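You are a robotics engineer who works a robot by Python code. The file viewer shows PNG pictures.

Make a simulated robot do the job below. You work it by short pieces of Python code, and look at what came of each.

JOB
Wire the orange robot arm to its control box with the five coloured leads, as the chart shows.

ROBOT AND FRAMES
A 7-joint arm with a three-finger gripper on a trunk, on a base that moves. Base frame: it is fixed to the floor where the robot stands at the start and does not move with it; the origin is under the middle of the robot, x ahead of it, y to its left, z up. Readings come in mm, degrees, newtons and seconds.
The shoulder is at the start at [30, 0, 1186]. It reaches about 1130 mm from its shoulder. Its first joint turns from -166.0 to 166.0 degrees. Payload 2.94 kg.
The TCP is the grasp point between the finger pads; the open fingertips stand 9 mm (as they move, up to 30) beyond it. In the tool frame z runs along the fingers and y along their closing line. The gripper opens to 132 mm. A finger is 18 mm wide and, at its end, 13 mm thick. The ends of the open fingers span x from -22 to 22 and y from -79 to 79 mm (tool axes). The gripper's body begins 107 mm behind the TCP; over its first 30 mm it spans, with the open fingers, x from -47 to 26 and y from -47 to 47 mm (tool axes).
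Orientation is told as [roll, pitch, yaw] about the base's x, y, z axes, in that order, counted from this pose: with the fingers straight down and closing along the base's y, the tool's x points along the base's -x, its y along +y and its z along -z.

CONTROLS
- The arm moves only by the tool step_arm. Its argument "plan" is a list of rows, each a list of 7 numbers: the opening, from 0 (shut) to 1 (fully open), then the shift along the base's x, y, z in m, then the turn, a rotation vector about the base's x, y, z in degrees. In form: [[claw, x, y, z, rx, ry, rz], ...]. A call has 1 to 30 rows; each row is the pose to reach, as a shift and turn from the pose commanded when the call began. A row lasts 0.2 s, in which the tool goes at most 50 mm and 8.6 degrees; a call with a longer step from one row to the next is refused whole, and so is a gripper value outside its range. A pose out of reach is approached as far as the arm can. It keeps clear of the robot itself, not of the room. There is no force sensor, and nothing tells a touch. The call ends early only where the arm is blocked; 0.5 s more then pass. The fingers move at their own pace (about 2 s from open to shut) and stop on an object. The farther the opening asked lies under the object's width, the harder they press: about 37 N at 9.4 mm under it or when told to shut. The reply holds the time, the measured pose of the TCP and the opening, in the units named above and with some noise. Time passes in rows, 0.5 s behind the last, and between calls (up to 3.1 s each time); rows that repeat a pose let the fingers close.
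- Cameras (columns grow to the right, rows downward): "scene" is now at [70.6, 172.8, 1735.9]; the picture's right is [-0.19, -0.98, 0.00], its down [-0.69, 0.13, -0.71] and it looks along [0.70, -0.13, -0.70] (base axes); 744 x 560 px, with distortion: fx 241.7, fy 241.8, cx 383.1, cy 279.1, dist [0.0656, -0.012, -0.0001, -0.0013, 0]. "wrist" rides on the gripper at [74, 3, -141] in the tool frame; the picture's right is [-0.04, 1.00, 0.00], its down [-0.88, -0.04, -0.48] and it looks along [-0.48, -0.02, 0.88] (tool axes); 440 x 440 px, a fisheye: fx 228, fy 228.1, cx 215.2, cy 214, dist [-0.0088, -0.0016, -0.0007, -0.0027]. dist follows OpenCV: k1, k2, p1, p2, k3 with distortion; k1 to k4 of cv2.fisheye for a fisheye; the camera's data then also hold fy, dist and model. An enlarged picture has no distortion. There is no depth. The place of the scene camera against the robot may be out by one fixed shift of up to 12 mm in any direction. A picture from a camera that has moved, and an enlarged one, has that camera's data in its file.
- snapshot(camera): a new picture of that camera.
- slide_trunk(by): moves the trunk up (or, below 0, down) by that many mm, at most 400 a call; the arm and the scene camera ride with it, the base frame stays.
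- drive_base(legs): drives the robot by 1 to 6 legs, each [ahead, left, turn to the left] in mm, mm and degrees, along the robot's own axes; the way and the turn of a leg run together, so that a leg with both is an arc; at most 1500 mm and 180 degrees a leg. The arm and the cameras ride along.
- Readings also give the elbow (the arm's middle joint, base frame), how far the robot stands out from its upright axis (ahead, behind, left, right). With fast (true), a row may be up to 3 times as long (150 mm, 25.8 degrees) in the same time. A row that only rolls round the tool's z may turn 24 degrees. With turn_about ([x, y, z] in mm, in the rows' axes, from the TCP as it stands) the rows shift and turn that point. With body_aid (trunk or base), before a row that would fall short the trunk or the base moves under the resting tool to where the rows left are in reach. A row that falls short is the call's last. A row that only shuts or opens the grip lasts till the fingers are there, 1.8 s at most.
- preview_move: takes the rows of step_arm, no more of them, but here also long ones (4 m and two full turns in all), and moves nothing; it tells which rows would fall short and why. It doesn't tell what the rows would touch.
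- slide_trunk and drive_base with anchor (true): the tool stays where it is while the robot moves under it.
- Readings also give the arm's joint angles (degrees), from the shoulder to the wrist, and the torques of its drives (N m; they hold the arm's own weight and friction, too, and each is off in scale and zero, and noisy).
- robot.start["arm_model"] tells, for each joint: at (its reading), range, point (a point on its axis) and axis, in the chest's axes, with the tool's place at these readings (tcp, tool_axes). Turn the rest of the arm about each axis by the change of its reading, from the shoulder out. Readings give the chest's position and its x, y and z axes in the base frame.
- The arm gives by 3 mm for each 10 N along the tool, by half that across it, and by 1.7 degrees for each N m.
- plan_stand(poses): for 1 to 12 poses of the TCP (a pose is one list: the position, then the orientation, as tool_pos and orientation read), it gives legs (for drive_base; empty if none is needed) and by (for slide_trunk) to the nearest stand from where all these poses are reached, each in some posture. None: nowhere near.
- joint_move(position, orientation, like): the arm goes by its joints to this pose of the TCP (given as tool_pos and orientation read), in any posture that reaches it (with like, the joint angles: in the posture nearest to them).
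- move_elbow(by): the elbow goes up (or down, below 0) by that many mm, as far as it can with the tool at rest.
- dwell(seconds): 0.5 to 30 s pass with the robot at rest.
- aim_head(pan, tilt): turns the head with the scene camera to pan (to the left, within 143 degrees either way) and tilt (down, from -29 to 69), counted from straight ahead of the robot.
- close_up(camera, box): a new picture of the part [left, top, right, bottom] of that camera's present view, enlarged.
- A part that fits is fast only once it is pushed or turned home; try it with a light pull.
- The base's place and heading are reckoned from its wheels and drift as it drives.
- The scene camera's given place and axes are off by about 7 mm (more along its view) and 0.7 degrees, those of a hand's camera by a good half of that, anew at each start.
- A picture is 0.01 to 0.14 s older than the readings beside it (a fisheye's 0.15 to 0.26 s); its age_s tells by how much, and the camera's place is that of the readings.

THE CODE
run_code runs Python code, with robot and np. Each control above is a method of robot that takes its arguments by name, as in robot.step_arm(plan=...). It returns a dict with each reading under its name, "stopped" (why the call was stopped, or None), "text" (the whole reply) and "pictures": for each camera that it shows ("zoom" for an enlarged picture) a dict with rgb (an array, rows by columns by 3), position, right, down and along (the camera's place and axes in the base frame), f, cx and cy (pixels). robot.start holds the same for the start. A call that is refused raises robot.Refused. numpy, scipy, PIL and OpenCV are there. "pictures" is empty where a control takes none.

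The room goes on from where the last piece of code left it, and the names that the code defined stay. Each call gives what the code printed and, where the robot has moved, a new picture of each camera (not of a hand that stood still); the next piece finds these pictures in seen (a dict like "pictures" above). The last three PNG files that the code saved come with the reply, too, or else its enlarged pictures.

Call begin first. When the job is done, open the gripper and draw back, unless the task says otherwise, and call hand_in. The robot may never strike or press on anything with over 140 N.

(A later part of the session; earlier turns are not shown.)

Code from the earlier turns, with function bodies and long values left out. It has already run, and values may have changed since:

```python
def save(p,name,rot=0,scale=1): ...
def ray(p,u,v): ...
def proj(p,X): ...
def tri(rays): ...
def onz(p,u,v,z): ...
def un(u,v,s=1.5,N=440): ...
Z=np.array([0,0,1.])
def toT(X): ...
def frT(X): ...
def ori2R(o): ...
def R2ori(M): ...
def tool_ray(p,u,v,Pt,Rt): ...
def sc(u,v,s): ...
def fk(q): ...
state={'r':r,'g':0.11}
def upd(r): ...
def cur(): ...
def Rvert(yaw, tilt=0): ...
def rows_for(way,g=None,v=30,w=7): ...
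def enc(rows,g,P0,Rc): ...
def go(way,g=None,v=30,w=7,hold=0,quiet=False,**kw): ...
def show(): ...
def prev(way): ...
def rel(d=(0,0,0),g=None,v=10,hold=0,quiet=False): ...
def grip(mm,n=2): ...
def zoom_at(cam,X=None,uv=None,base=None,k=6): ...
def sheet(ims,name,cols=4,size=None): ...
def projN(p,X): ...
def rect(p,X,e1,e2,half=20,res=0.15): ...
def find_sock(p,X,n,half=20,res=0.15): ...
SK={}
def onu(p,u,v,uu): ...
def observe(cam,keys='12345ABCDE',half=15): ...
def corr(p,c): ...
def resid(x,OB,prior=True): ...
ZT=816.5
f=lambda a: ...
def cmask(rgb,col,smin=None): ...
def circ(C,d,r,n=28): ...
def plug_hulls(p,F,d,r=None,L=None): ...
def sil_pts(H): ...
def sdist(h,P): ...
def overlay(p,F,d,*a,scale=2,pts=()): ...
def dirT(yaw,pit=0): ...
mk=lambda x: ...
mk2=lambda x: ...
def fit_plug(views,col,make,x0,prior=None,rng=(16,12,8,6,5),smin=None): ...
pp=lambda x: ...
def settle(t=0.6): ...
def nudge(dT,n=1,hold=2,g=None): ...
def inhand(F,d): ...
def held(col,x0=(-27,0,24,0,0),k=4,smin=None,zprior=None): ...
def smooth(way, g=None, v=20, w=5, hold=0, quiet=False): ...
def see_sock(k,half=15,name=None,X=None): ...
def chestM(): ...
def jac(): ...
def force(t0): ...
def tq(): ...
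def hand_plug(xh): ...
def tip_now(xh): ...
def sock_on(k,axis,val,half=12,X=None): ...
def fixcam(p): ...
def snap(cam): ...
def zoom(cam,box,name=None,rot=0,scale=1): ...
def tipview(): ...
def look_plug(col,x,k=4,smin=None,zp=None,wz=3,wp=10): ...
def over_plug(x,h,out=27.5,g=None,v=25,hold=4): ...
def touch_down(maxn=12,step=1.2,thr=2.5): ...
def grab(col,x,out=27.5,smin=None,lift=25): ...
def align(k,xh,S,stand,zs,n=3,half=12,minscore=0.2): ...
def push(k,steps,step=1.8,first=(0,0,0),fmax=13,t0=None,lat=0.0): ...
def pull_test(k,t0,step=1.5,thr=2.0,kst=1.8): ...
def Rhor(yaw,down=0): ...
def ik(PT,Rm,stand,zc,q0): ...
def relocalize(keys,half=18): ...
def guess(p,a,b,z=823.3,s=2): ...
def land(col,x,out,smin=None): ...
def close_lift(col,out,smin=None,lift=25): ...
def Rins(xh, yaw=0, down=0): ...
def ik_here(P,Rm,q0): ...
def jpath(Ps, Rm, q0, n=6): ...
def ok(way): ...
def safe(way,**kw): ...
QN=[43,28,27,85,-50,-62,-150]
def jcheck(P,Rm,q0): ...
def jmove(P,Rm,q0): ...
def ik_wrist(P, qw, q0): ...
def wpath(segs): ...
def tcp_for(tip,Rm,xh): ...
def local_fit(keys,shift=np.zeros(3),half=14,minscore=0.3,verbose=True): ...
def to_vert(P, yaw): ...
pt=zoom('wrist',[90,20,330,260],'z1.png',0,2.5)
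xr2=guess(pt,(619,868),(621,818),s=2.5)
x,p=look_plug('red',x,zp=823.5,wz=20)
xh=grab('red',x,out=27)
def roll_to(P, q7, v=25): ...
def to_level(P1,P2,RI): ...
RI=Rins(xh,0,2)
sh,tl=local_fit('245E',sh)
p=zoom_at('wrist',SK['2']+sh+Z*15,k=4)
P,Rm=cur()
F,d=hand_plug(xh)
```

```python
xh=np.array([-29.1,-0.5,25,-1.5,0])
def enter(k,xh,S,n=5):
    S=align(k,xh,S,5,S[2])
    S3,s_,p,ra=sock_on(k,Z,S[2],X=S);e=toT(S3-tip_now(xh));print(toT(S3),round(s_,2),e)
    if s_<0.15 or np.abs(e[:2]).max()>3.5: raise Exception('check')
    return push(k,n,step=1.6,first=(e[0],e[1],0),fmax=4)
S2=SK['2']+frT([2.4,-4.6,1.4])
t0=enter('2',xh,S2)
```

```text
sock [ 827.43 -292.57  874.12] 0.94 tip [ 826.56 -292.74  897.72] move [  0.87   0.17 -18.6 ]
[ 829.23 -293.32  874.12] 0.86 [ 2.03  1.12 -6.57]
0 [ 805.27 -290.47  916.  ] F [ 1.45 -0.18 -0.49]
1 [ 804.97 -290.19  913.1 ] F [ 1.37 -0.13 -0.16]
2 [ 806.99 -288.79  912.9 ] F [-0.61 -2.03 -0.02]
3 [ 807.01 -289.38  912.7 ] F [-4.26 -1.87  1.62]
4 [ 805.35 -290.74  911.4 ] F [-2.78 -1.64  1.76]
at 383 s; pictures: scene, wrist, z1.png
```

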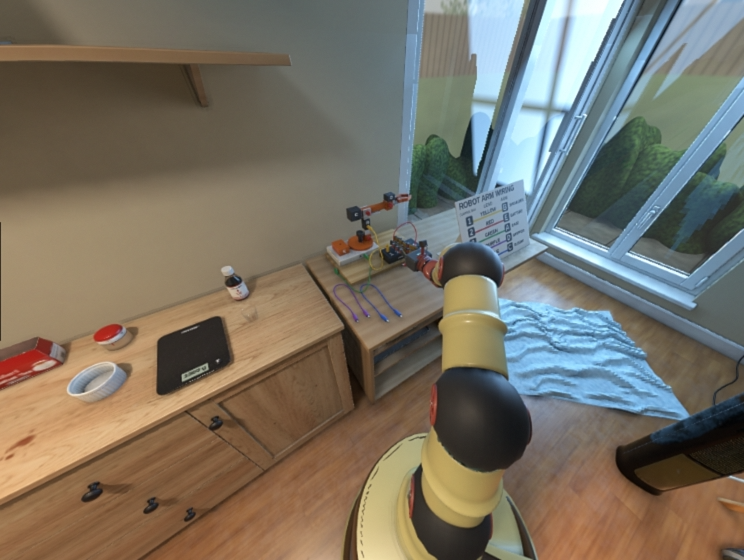

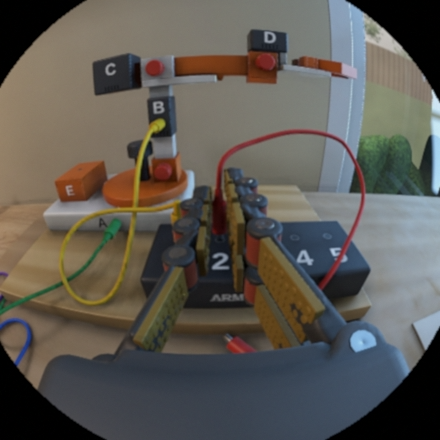

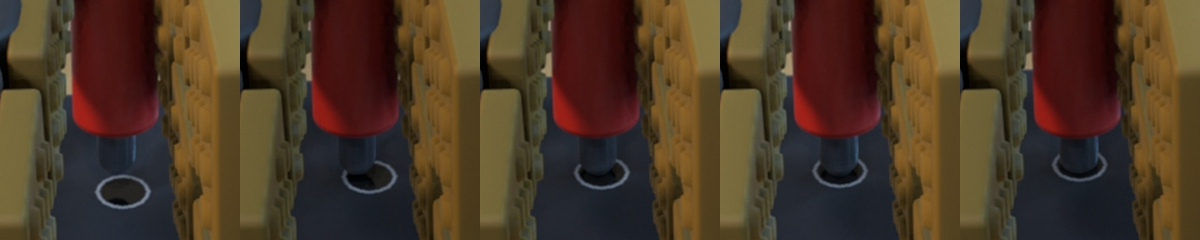

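```python
push('2',12,step=1.6,t0=t0,fmax=13,first=(-1,-0.9,0))
```

```text
0 [ 804.56 -292.59  910.5 ] F [-1.1   0.21  2.08]
1 [ 804.43 -292.63  910.  ] F [-0.67  0.17  3.23]
2 [ 806.46 -292.04  909.2 ] F [-0.52  1.13  4.93]
3 [ 806.46 -292.04  908.7 ] F [-1.95  0.12  6.37]
4 [ 805.29 -291.05  906.9 ] F [-3.53  1.52  8.69]
5 [ 805.29 -291.05  906.9 ] F [-1.27  1.21  8.62]
6 [ 805.1 -291.4  904.3] F [-1.06  1.57  6.99]
7 [ 804.36 -291.91  903.1 ] F [-3.37  2.58  9.44]
8 [ 804.28 -291.86  903.  ] F [-2.15  2.03 11.29]
9 [ 804.09 -291.99  902.8 ] F [-0.17  3.27 13.45]
at 390 s; pictures: scene, wrist, z1.png
```

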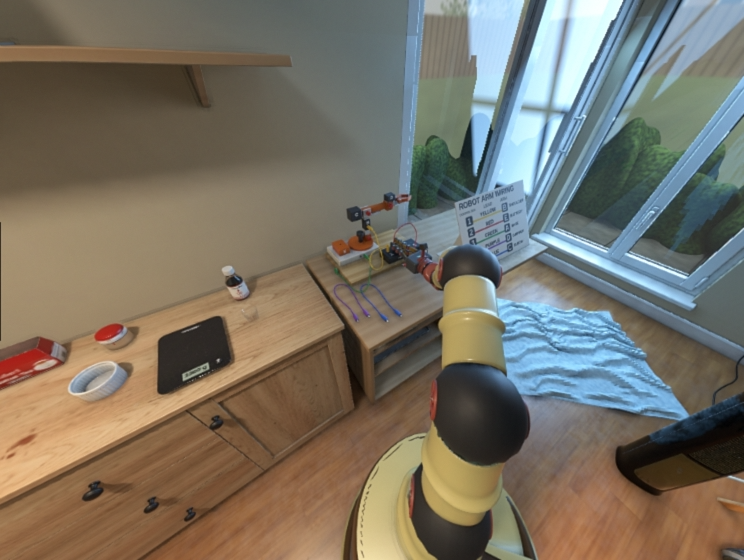

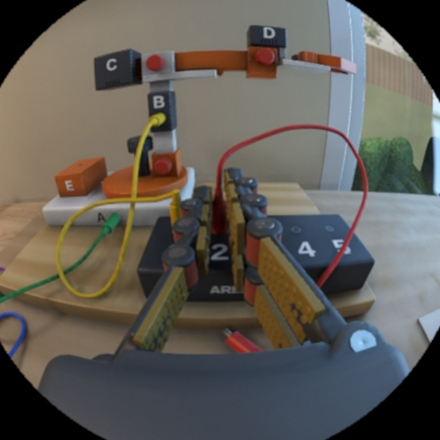

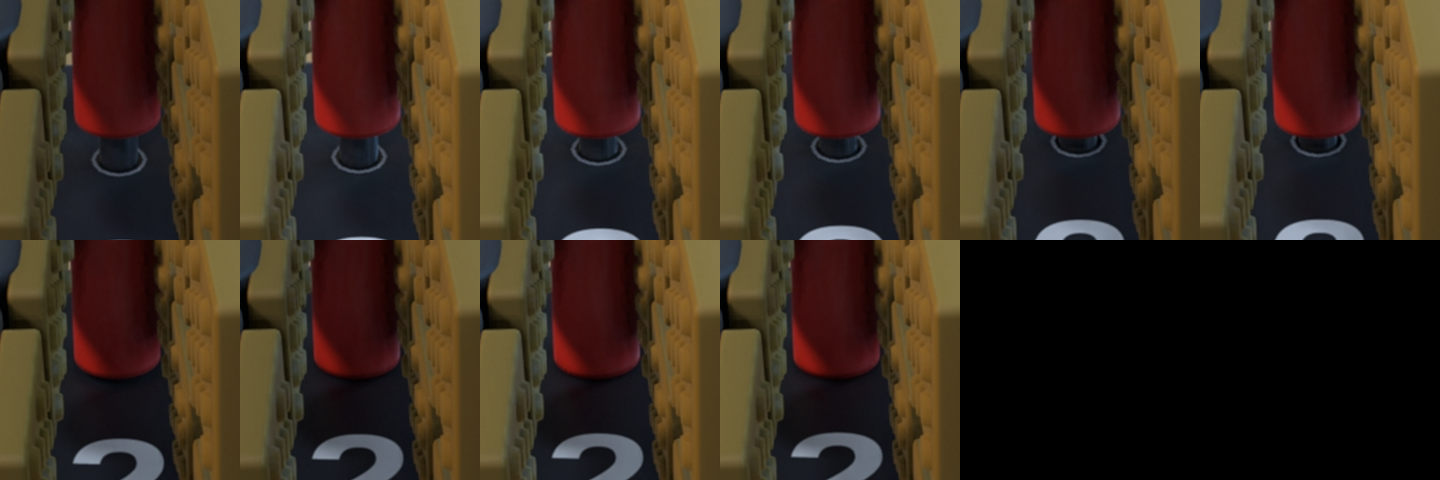

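```python
pull_test('2',t0,step=1.3,thr=1.5,kst=1.4)
grip(18,3)
nudge([-40,0,2],n=4,hold=0);nudge([-50,0,15],n=3,hold=0);nudge([0,0,70],n=3,hold=3)
save(zoom_at('scene',SK['2'],k=5),'z2.png',0,1.3)
nudge([0,0,45],n=2,hold=0)
to_vert(frT([690,-290,1040]),30)
go([(frT([715,-290,1020]),Rvert(30))],g=60/132,hold=4)
pt=zoom('wrist',[130,80,310,260],'z1.png',0,2)
```

```text
pull 2.7 N, moved 0.5
left [2.53 1.7  1.25] moved 0.4
goal q [ 36.  30.  15.  45.  -0.  91. -66.]
T [ 690.25 -290.46 1038.4 ] x [-0.867, -0.498, -0.002] z [-0.0, 0.004, -1.0] gap 17.5 q [36.8, 29.8, 12.5, 47.7, 0.2, 89.8, -66.0]
T [ 714.47 -290.2  1019.  ] x [-0.866, -0.5, 0.002] z [0.002, -0.007, -1.0] gap 60.5 q [35.5, 33.3, 11.9, 45.1, -0.2, 89.1, -64.7]
at 411 s; pictures: scene, wrist, z2.png, z1.png
```

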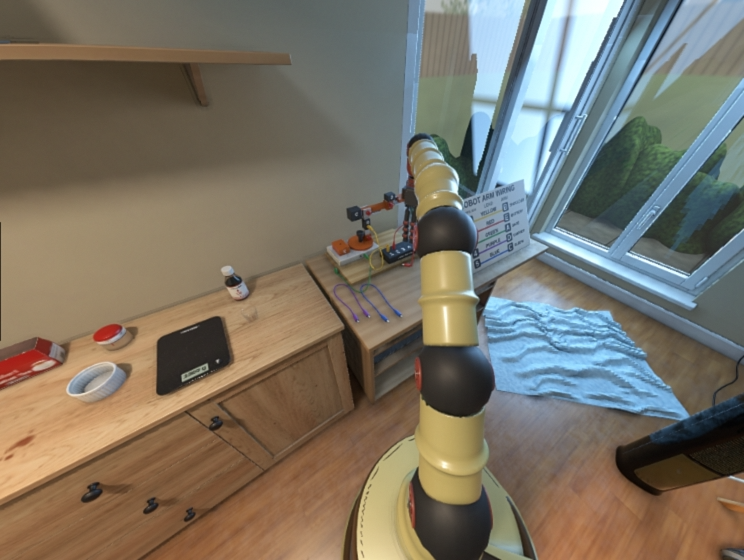

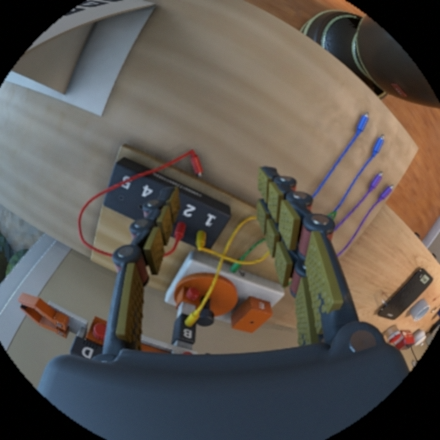

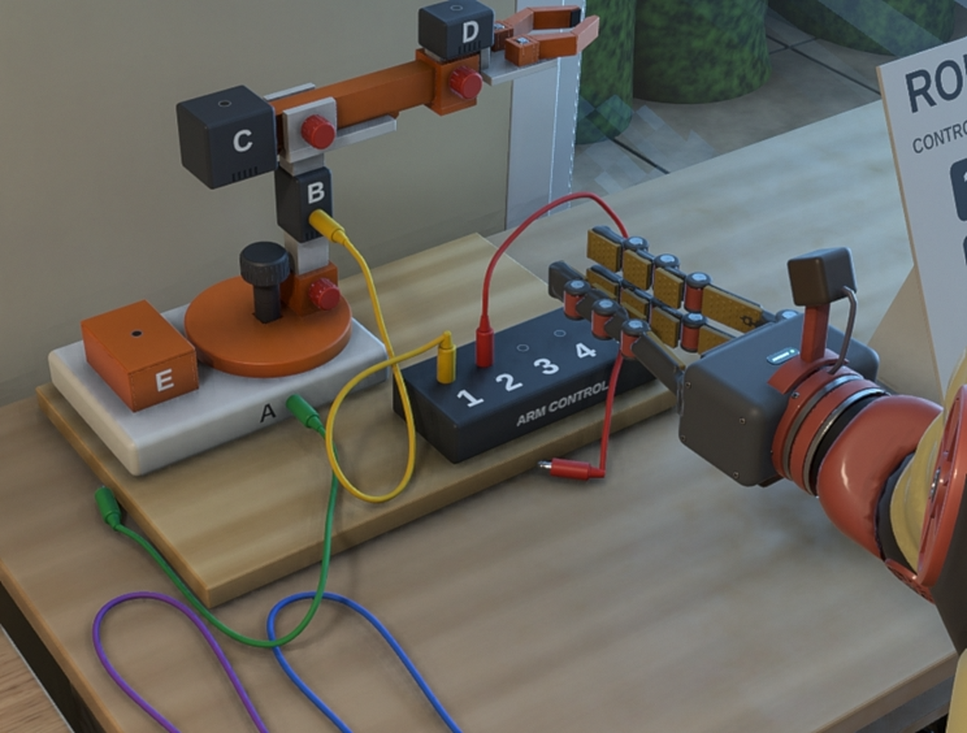

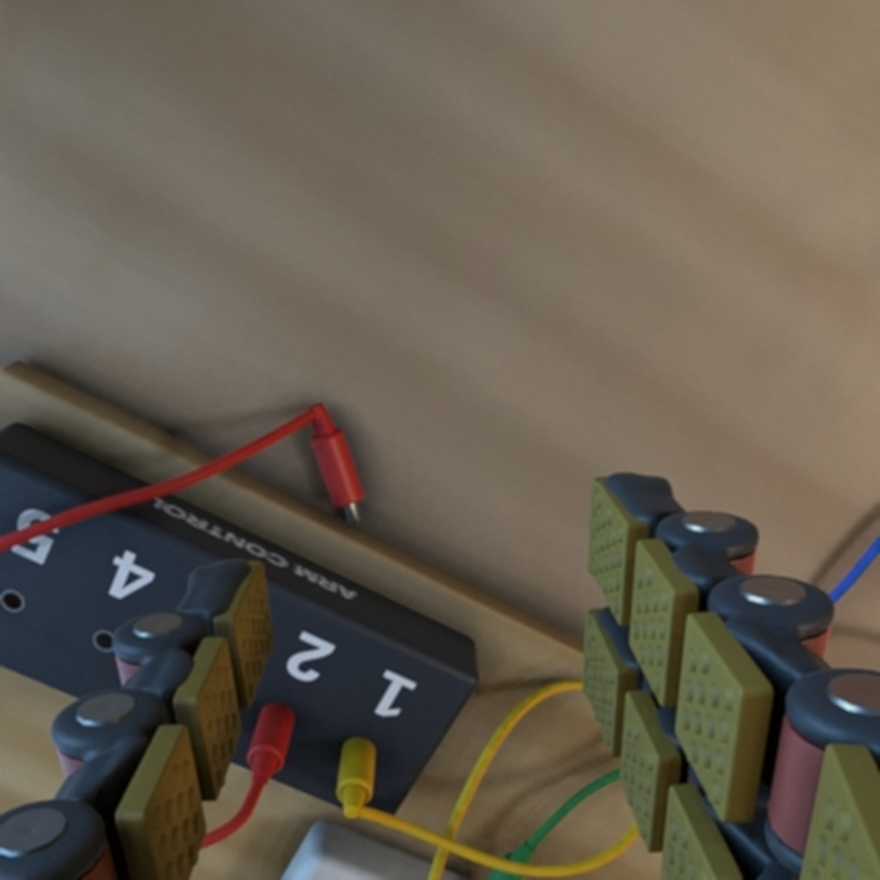

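```python
x=guess(pt,(349,501),(327,432));print(x)
print('board edge',[toT(onz(pt,*sc(*a,2),ZT+1)) for a in [(355,522),(200,450),(560,635)]])
grip(22,2)
over_plug(x,75,out=16)
x,p=look_plug('red',x,zp=823.5,wz=20,smin=100,k=3);overlay(p,*mk(x)).save('z1.png');show()
```

```text
[ 757.08 -297.96  823.3    42.7     0.  ]
board edge [array([ 765.34, -291.92,  817.5 ]), array([ 766.52, -354.1 ,  817.5 ]), array([ 770.39, -197.61,  817.5 ])]
plug [ 758.71 -299.94  823.51   43.96   -0.01] 0.82 [117]
T [ 746.02 -307.54  896.2 ] x [-0.734, -0.679, 0.002] z [-0.0, -0.002, -1.0] gap 22.1 q [35.3, 38.5, 16.1, 46.2, -0.1, 78.8, -77.3]
at 415 s; pictures: scene, wrist, z1.png
```

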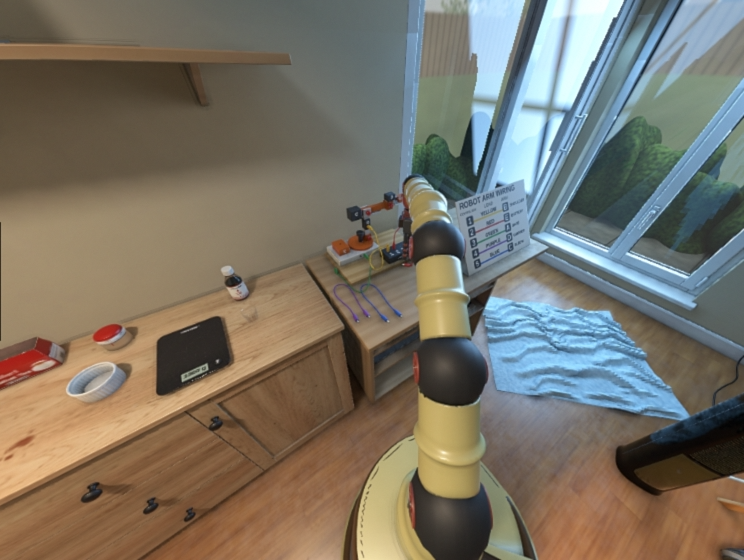

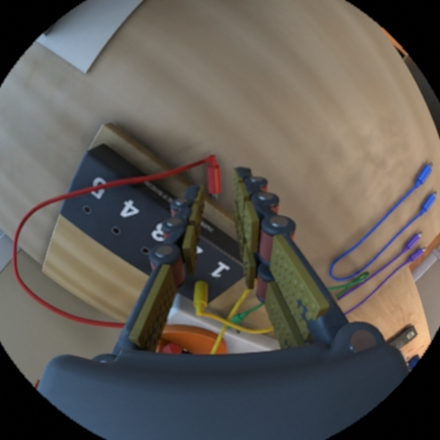

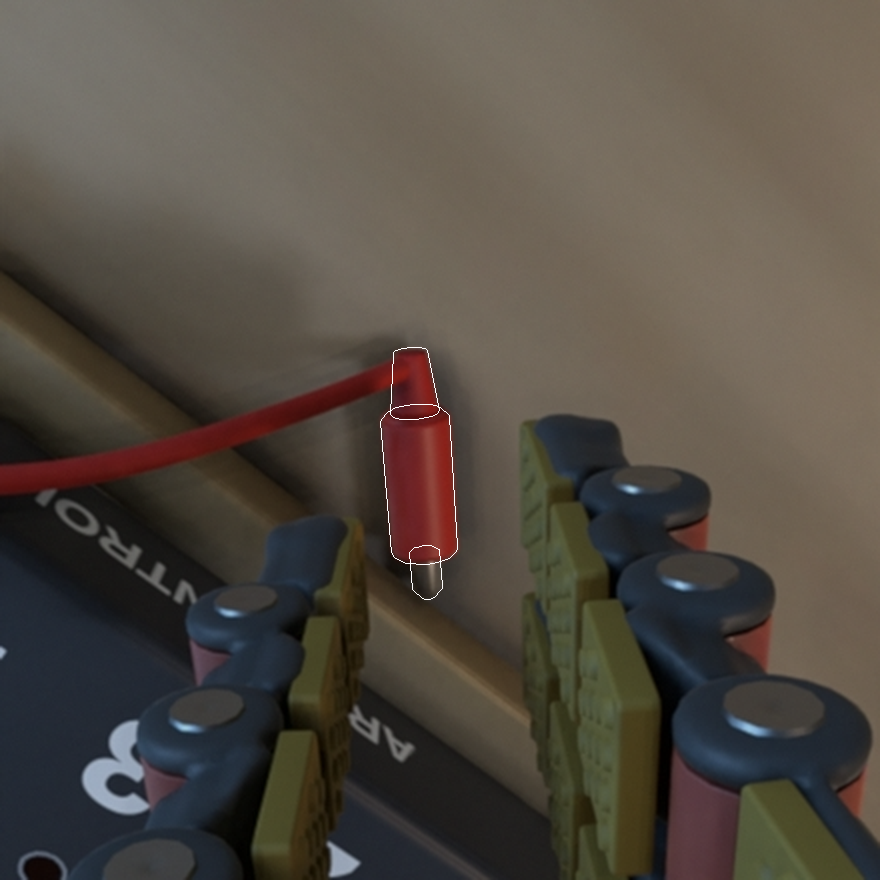

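```python
grip(19,2)
d=dirT(x[3]);Rm=Rvert(x[3]);P=frT(x[:3])-d*20.5+Rm[:,1]*1.3;P[2]=874
go([(P,Rm)],v=10,hold=4)
x,p=look_plug('red',x,zp=823.5,wz=20,smin=100);print(inhand(*mk(x)))
Fh,dh=inhand(*mk(x));e=toT(cur()[1]@np.array([Fh[0]+20.5,Fh[1]+1.6,0]));print(e);nudge([e[0],e[1],0],hold=2)
t0=tq()
for i in range(9):
    r=nudge([0,0,-2.5],hold=1);Fx=force(t0);print(toT(r['tool_pos']),Fx)
    if np.linalg.norm(Fx)>4:break
p=zoom_at('wrist',frT(x[:3])-15*d,k=3.5);save(p,'z1.png',0,2)
```

```text
T [ 742.76 -312.02  875.2 ] x [-0.718, -0.696, 0.002] z [0.002, -0.005, -1.0] gap 18.3 q [35.7, 38.6, 17.4, 47.3, 0.0, 76.3, -79.0]
plug [ 758.18 -299.43  823.54   44.28   -0.02] 0.92 [181]
(array([-19.93,  -1.42,  51.63]), array([-1.,  0., -0.]))
[-0.53 -0.27  0.  ]
[ 743.76 -313.72  874.5 ] [ 0.08  0.13 -0.39]
[ 742.79 -312.38  869.7 ] [ 0.25 -0.13 -0.13]
[ 743.06 -313.55  869.4 ] [ 0.16  0.13 -0.67]
[ 742.59 -312.95  866.4 ] [ 0.16 -0.02 -0.45]
[ 742.02 -312.53  864.1 ] [ 0.13  0.01 -0.43]
[ 742.04 -313.11  862.8 ] [ 0.1   0.15 -0.43]
[ 741.71 -313.5   860.6 ] [ 0.11 -0.11 -0.24]
[ 742.86 -315.16  858.1 ] [ 0.18  0.04 -0.61]
[ 743.11 -314.5   853.7 ] [ 0.24 -0.01 -0.32]
at 423 s; pictures: scene, wrist, z1.png
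```

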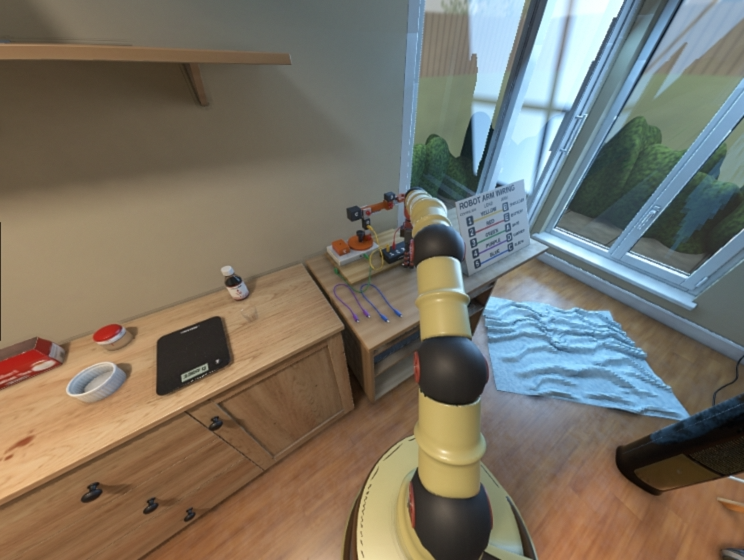

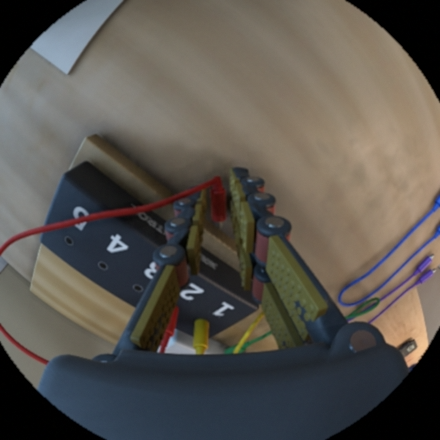

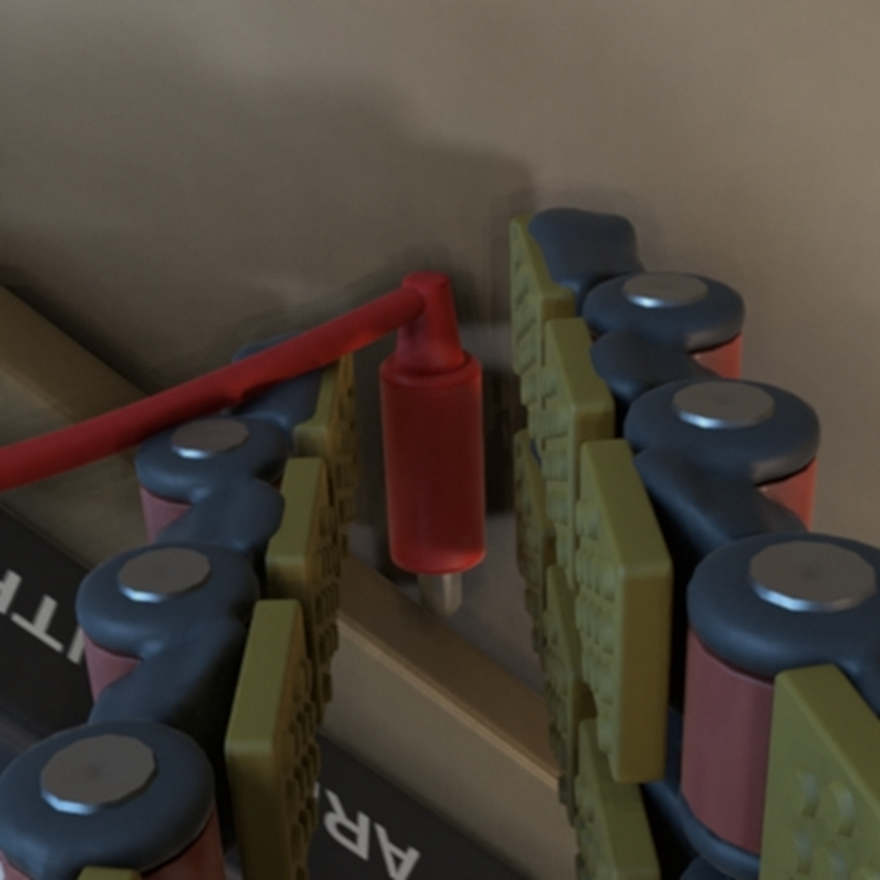

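```python
Fz=touch_down();nudge([0,0,Fz*0.3],hold=1)
r=grip(0,4);print(r['finger_gap'])
nudge([-6,0,8],n=2,hold=0)
smooth([(frT([700,-280,865]),Rvert(80)),(frT([675,-225,865]),Rvert(125)),(frT([675,-225,854]),Rvert(125))],v=12,w=6,hold=2)
Fz=touch_down();nudge([0,0,Fz*0.3],hold=1)
grip(22,3)
P,Rm=cur();F=toT(P+Rm@np.array([-20,0,24.5]));x=np.array([*F,125,0])
x,p=look_plug('red',x,smin=100,wz=20);Fh,dh=inhand(*mk(x));print(Fh,dh)
overlay(p,*mk(x)).save('z1.png')
```

```text
touch 6 [ 743.59 -314.65  848.9 ] 3.5
11.1
T [ 677.27 -225.24  853.6 ] x [0.568, -0.823, -0.005] z [-0.006, 0.002, -1.0] gap 11.1 q [32.8, 20.1, 27.3, 68.3, 0.0, 64.5, -156.7]
touch 6 [ 674.56 -224.55  847.5 ] 3.0
plug [ 662.79 -207.66  824.01  123.56    0.01] 0.43 [208]
[-20.51   0.33  24.53] [-1.   -0.03  0.  ]
at 440 s; pictures: scene, wrist, z1.png
```

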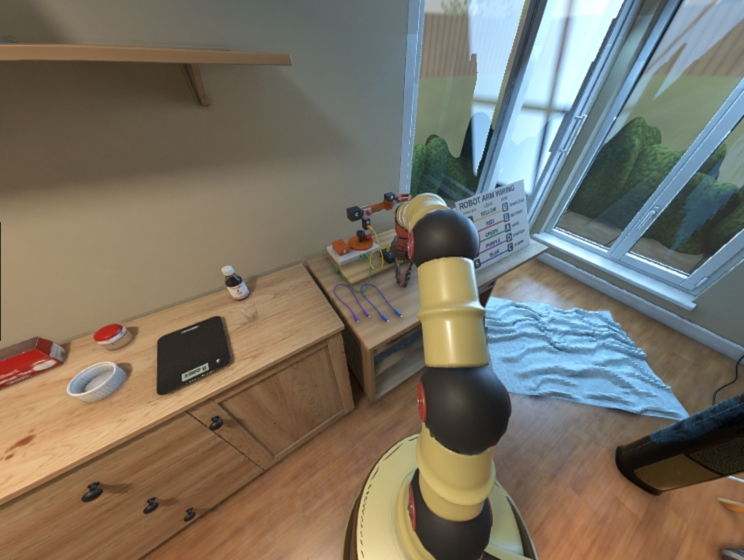

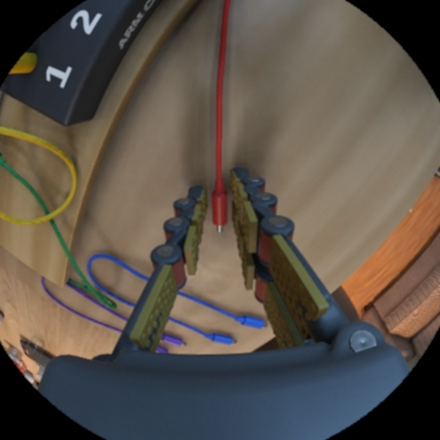

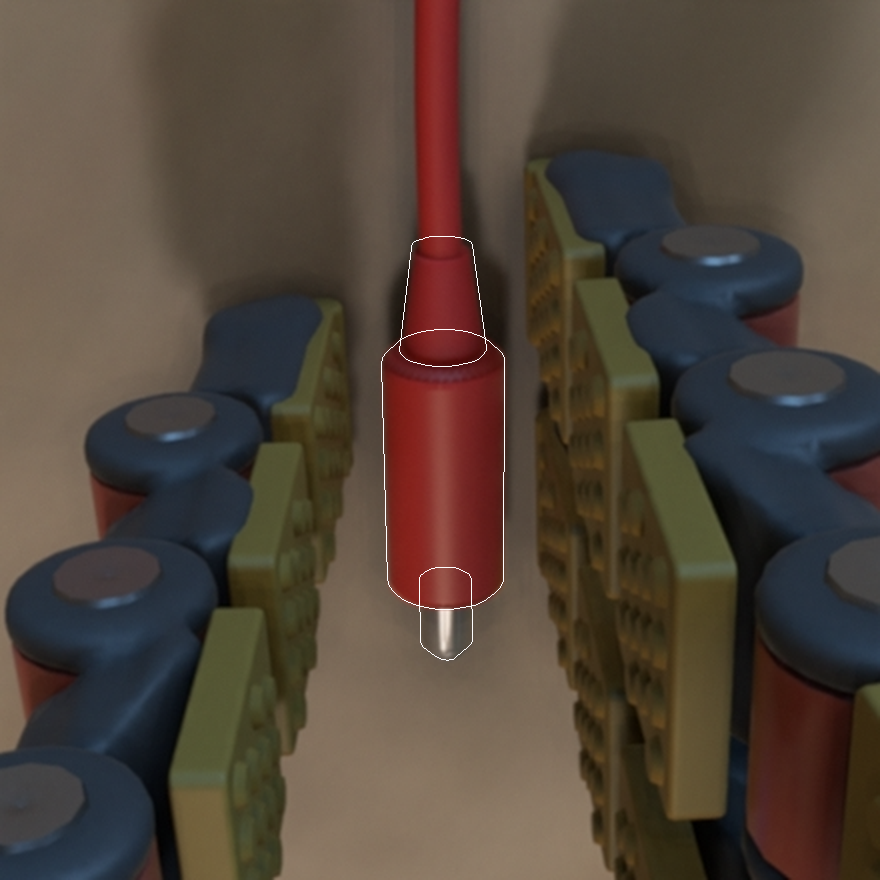

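```python
P,Rm=cur();nudge(toT(Rm@np.array([6.3,0.5,0])),n=3,hold=2)
xh=close_lift('red',27,100)
xh[4]=0;RI=Rins(xh,5,2)
smooth([(frT([690,-230,960]),Rvert(122))],v=20,w=6,quiet=True)
roll_to(frT([700,-220,1050]),-150)
to_level(frT([730,-240,1080]),frT([760,-200,1100]),RI)
save(zoom_at('scene',frT([800,-200,950]),k=4.5),'z2.png',0,1.3)
```

```text
gap 11.3
gap 11.3
held [-28.85  -0.6   25.09  -1.82  -0.85] 1.02 [201]
T [ 702.01 -220.7  1052.  ] x [0.494, -0.869, -0.002] z [0.001, 0.002, -1.0] gap 11.3 q [31.4, 24.5, 13.4, 53.3, 0.1, 88.5, -150.3]
goal q [  43.    1.   31.   95.  -63.  -56. -137.] 4.396210943150023e-09
T [ 759.23 -198.4  1098.5 ] x [0.027, 0.027, 0.999] z [0.997, 0.078, -0.029] gap 11.3 q [43.4, -6.4, 44.7, 86.3, -63.7, -55.1, -133.9]
at 456 s; pictures: scene, wrist, z1.png, z2.png
```

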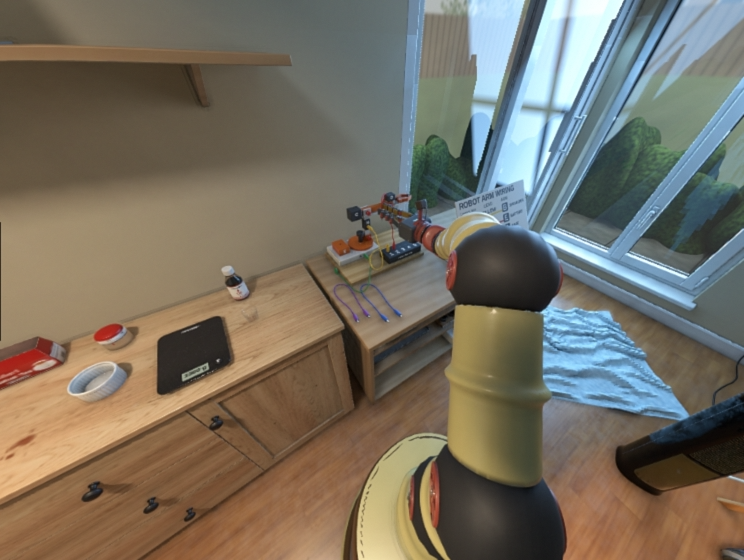

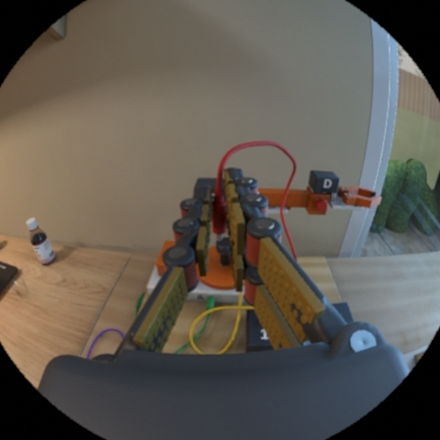

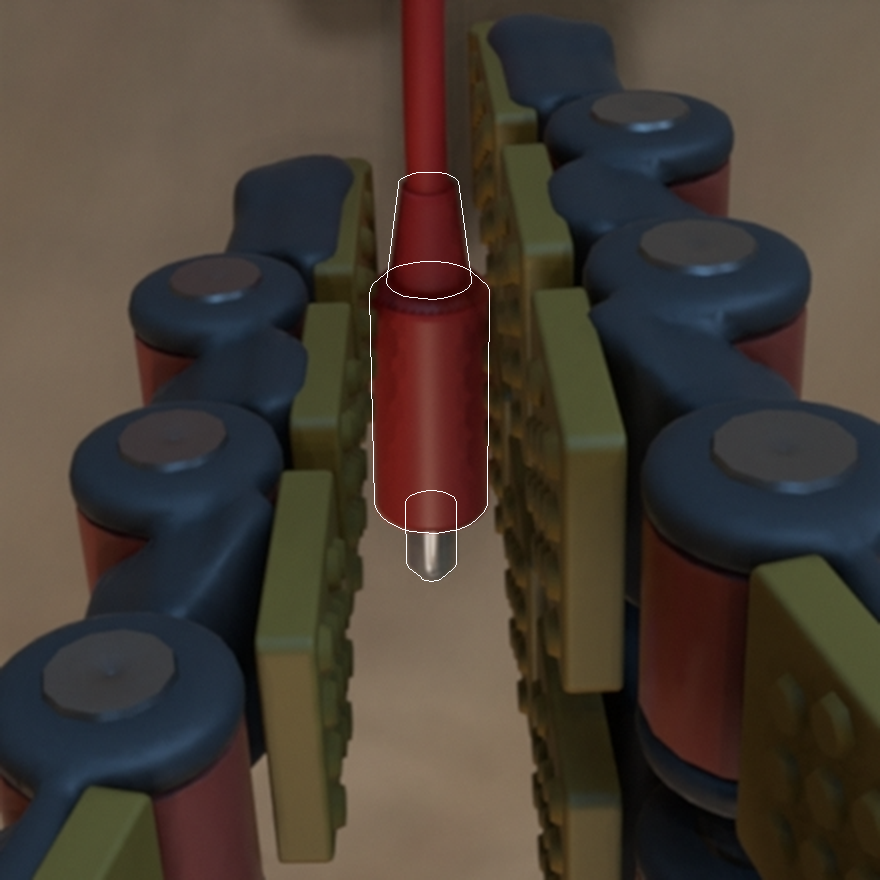

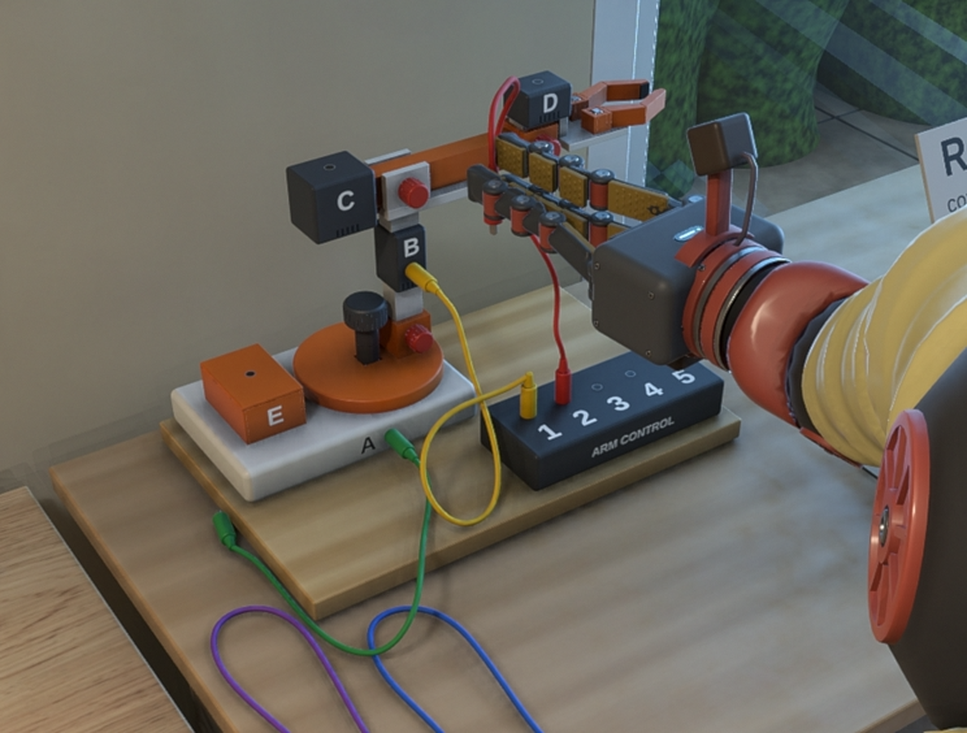

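```python
xh=np.array([-28.7,-0.55,25,-1.7,0]);RI=Rins(xh,5,2)
sh=frT([2.4,-4.0,1.4])
safe([(frT([810,-125,1040]),RI),(frT([860,-100,985]),RI),(tcp_for(SK['E']+sh+Z*25,RI,xh),RI)],v=14,hold=5)
sh2,tl=local_fit('E345',sh)
p=zoom_at('wrist',SK['E']+sh+Z*15,k=4)
P,Rm=cur();F,d=hand_plug(xh);overlay(p,P+Rm@F,Rm@d,pts=[SK['E']+sh2]).save('z1.png')
save(zoom_at('scene',frT([850,-170,930]),k=5),'z2.png',0,1.3)
```

```text
T [926.51 -99.   968.2 ] x [0.034, 0.035, 0.999] z [0.995, 0.09, -0.037] gap 11.3 q [25.4, 11.4, 50.3, 70.2, -41.8, -48.2, -152.0]
E 0.96; 3 0.03; 4 0.02; 5 0.02; shift [ 2.44 -4.4   1.41] rot [0. 0. 0.] sd [3.08 1.99 3.41] res 0.0
at 461 s; pictures: scene, wrist, z1.png, z2.png
```

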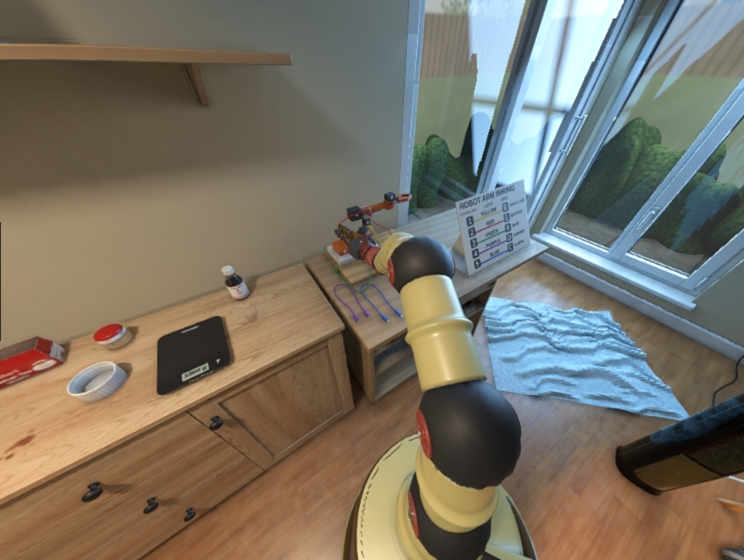

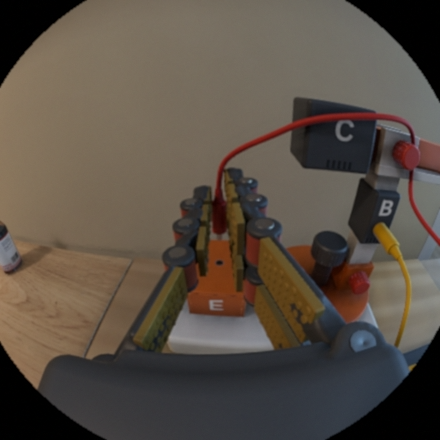

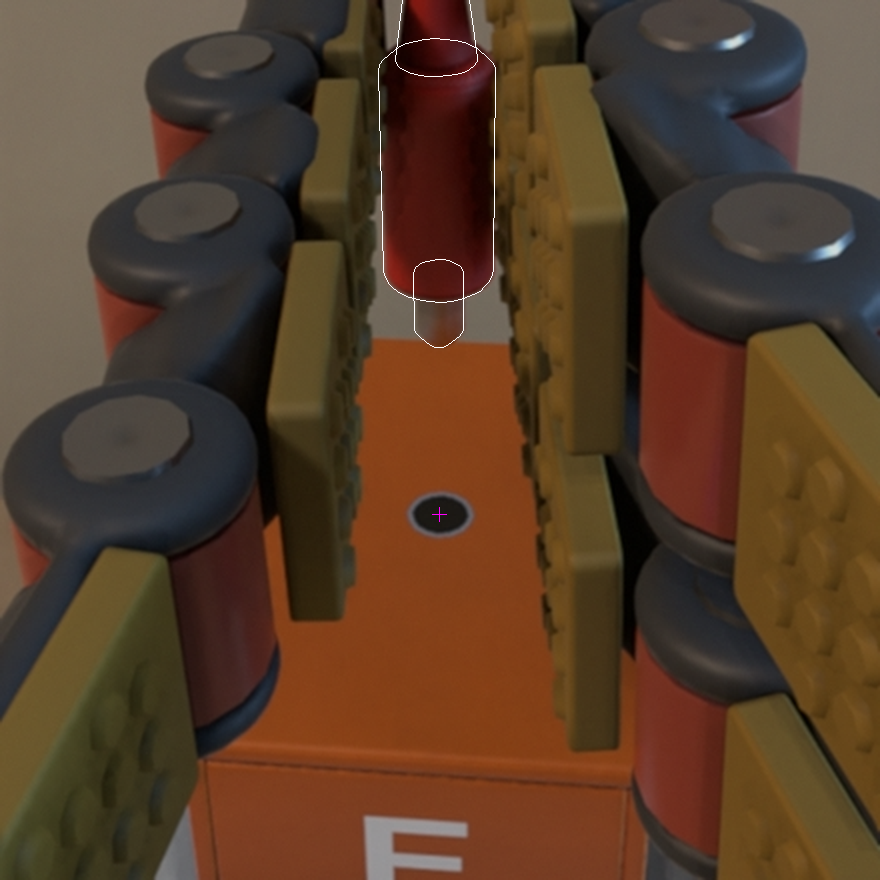

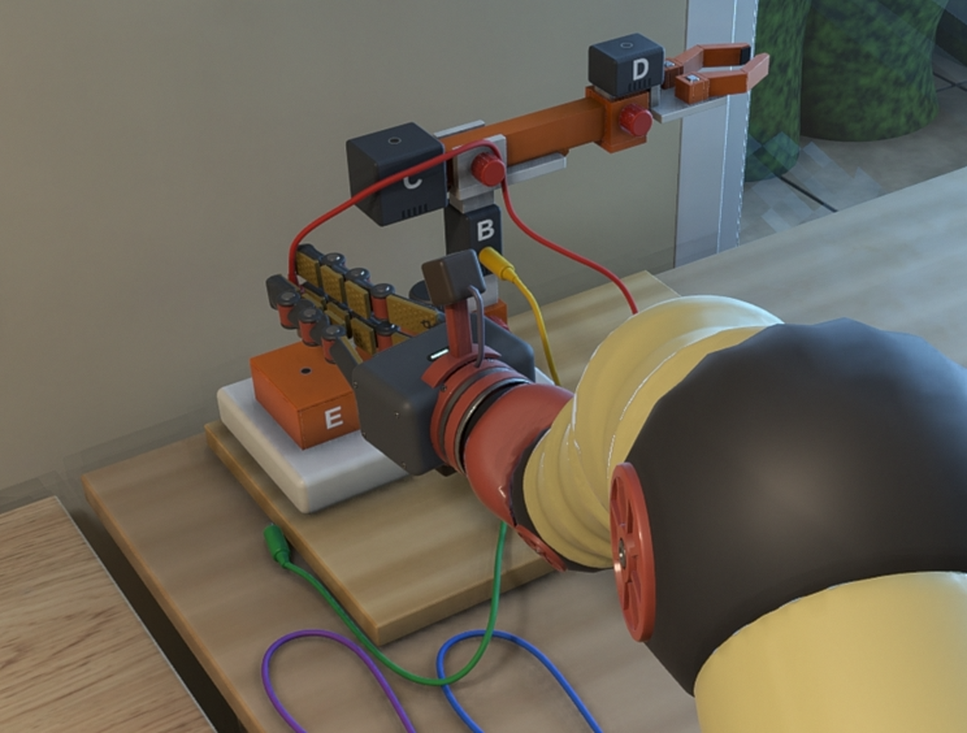

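```python
def enter(k,xh,S,n=5):
    S=align(k,xh,S,5,S[2])
    S3,s_,p,ra=sock_on(k,Z,S[2],X=S);e=toT(S3-tip_now(xh));print(toT(S3),round(s_,2),e)
    if s_<0.15 or np.abs(e[:2]).max()>3.5: raise Exception('check')
    return push(k,n,step=1.6,first=(e[0]*.5,e[1]*.5,0),fmax=4)
t0=enter('E',xh,SK['E']+sh2)
```

```text
sock [950.15 -97.18 903.54] 0.93 tip [950.04 -97.26 929.6 ] move [  0.11   0.08 -21.06]
[951.95 -97.03 903.54] 0.75 [ 0.96 -0.24 -3.82]
0 [927.73 -98.64 945.7 ] F [-3.26  0.13  0.53]
1 [927.87 -99.63 943.5 ] F [-1.29  0.43  0.11]
2 [926.66 -99.76 943.4 ] F [-0.65  0.19  0.18]
3 [927.6  -98.68 940.9 ] F [-0.58 -0.4   1.5 ]
4 [926.43 -99.98 939.4 ] F [-1.66 -0.56  3.23]
at 466 s; pictures: scene, wrist, z1.png
```

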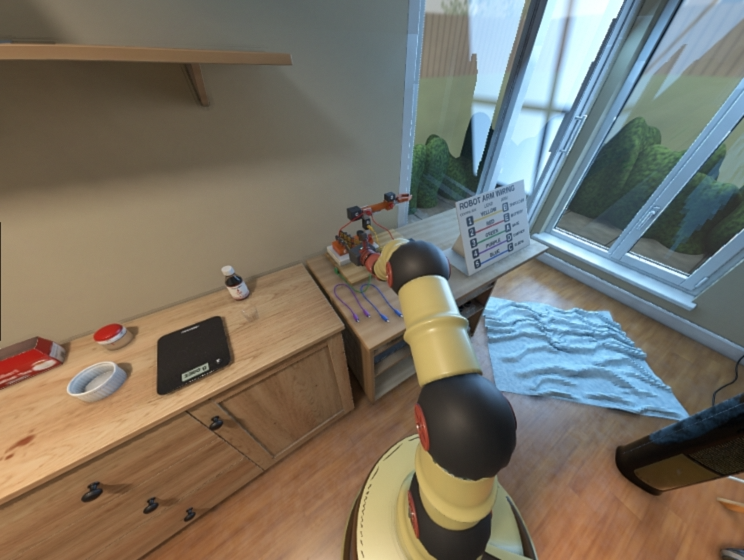

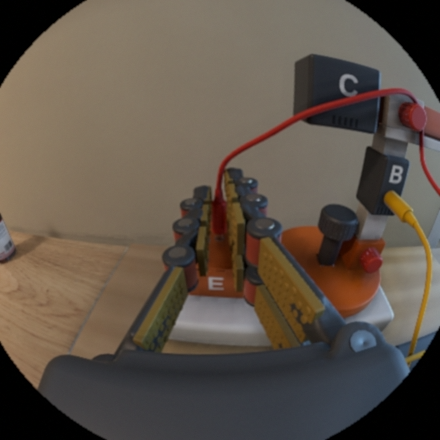

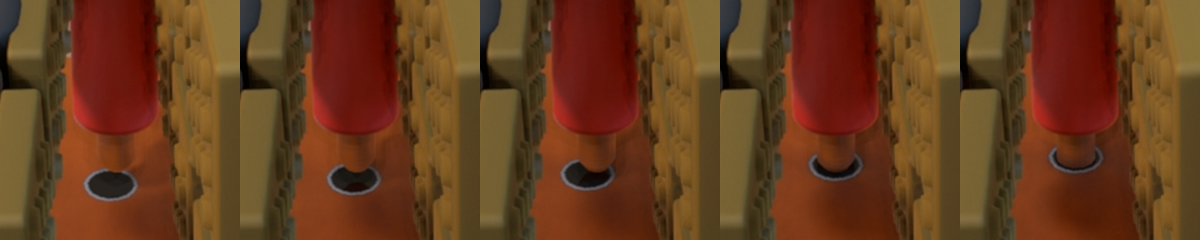

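```python
push('E',12,step=1.6,t0=t0,fmax=13,first=(-0.4,0,0))
```

```text
0 [926.13 -97.41 938.5 ] F [0.32 0.62 4.24]
1 [927.19 -98.8  937.6 ] F [-0.98  2.15  5.01]
2 [927.19 -98.8  937.2 ] F [-1.31  2.2   6.22]
3 [927.22 -98.13 935.4 ] F [-2.02  2.5   7.74]
4 [926.99 -99.37 936.5 ] F [-3.06  2.2   9.27]
5 [926.93 -98.65 932.5 ] F [-2.54  0.88  7.61]
6 [927.77 -97.75 932.4 ] F [-2.93 -0.32  7.89]
7 [927.68 -97.7  932.3 ] F [-3.72 -0.36  9.58]
8 [927.77 -97.75 932.3 ] F [-6.2  -0.78 11.36]
9 [927.68 -97.7  932.2 ] F [-9.78 -0.73 14.19]
at 473 s; pictures: scene, wrist, z1.png
```

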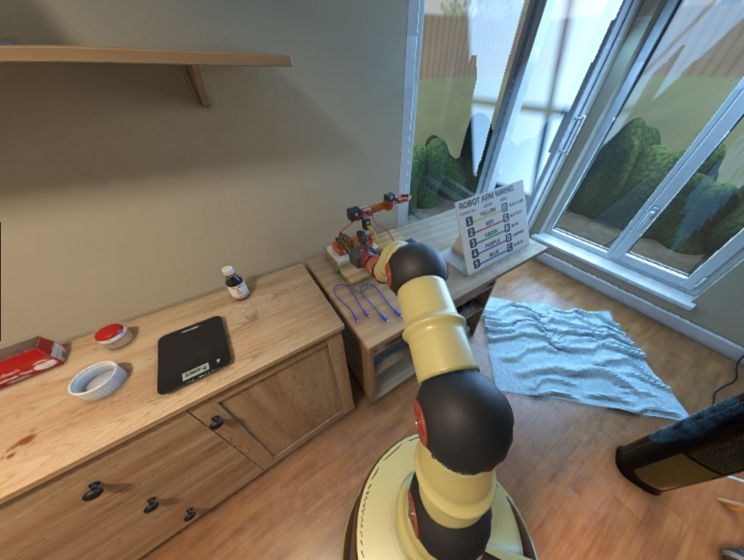

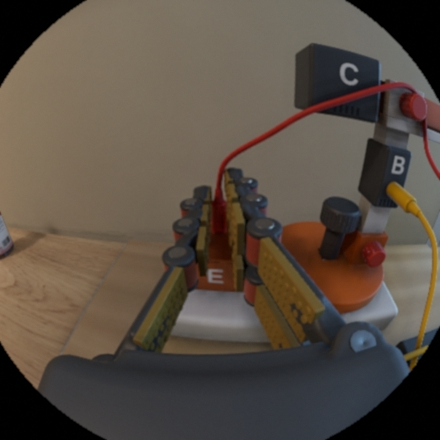

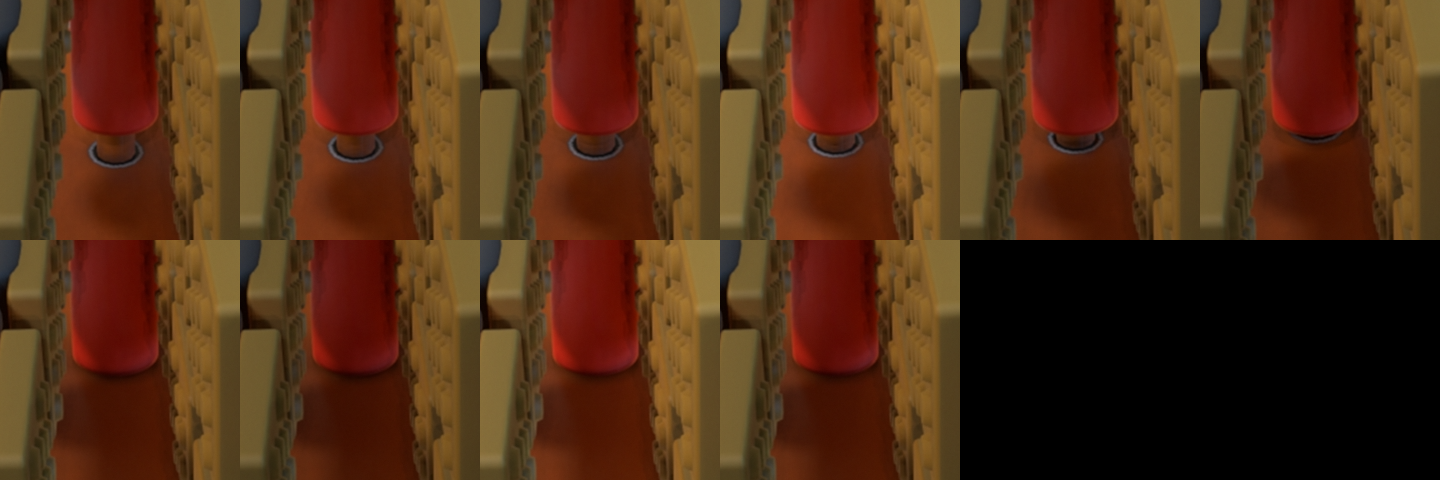

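```python
nudge([-1,0,0],hold=0)
pull_test('E',t0,step=1.3,thr=1.5,kst=1.4)
grip(22,3)
nudge([-45,-4,2],n=4,hold=0);nudge([-70,0,40],n=3,hold=0);nudge([-60,0,60],n=3,hold=3)
save(zoom_at('scene',frT([880,-170,930]),k=5),'z2.png',0,1.3)
to_vert(frT([720,-90,1040]),0)
go([(frT([815,-30,970]),Rvert(0))],g=50/132,hold=4)
pt=zoom('wrist',[120,60,320,260],'z1.png',0,2)
```

```text
pull 2.3 N, moved 0.5
left [-0.61  0.93  2.33] moved 0.4
goal q [ 20.  17.  20.  59.  -0.  84. -19.]
T [ 719.14  -88.04 1039.7 ] x [-1.0, -0.003, -0.005] z [0.005, 0.0, -1.0] gap 21.6 q [20.4, 14.2, 21.9, 62.4, 0.1, 81.0, -19.9]
T [813.19 -31.33 969.3 ] x [-1.0, -0.003, 0.003] z [-0.003, -0.0, -1.0] gap 49.5 q [13.5, 27.5, 20.1, 53.0, 0.0, 79.2, -12.9]
at 500 s; pictures: scene, wrist, z2.png, z1.png
```

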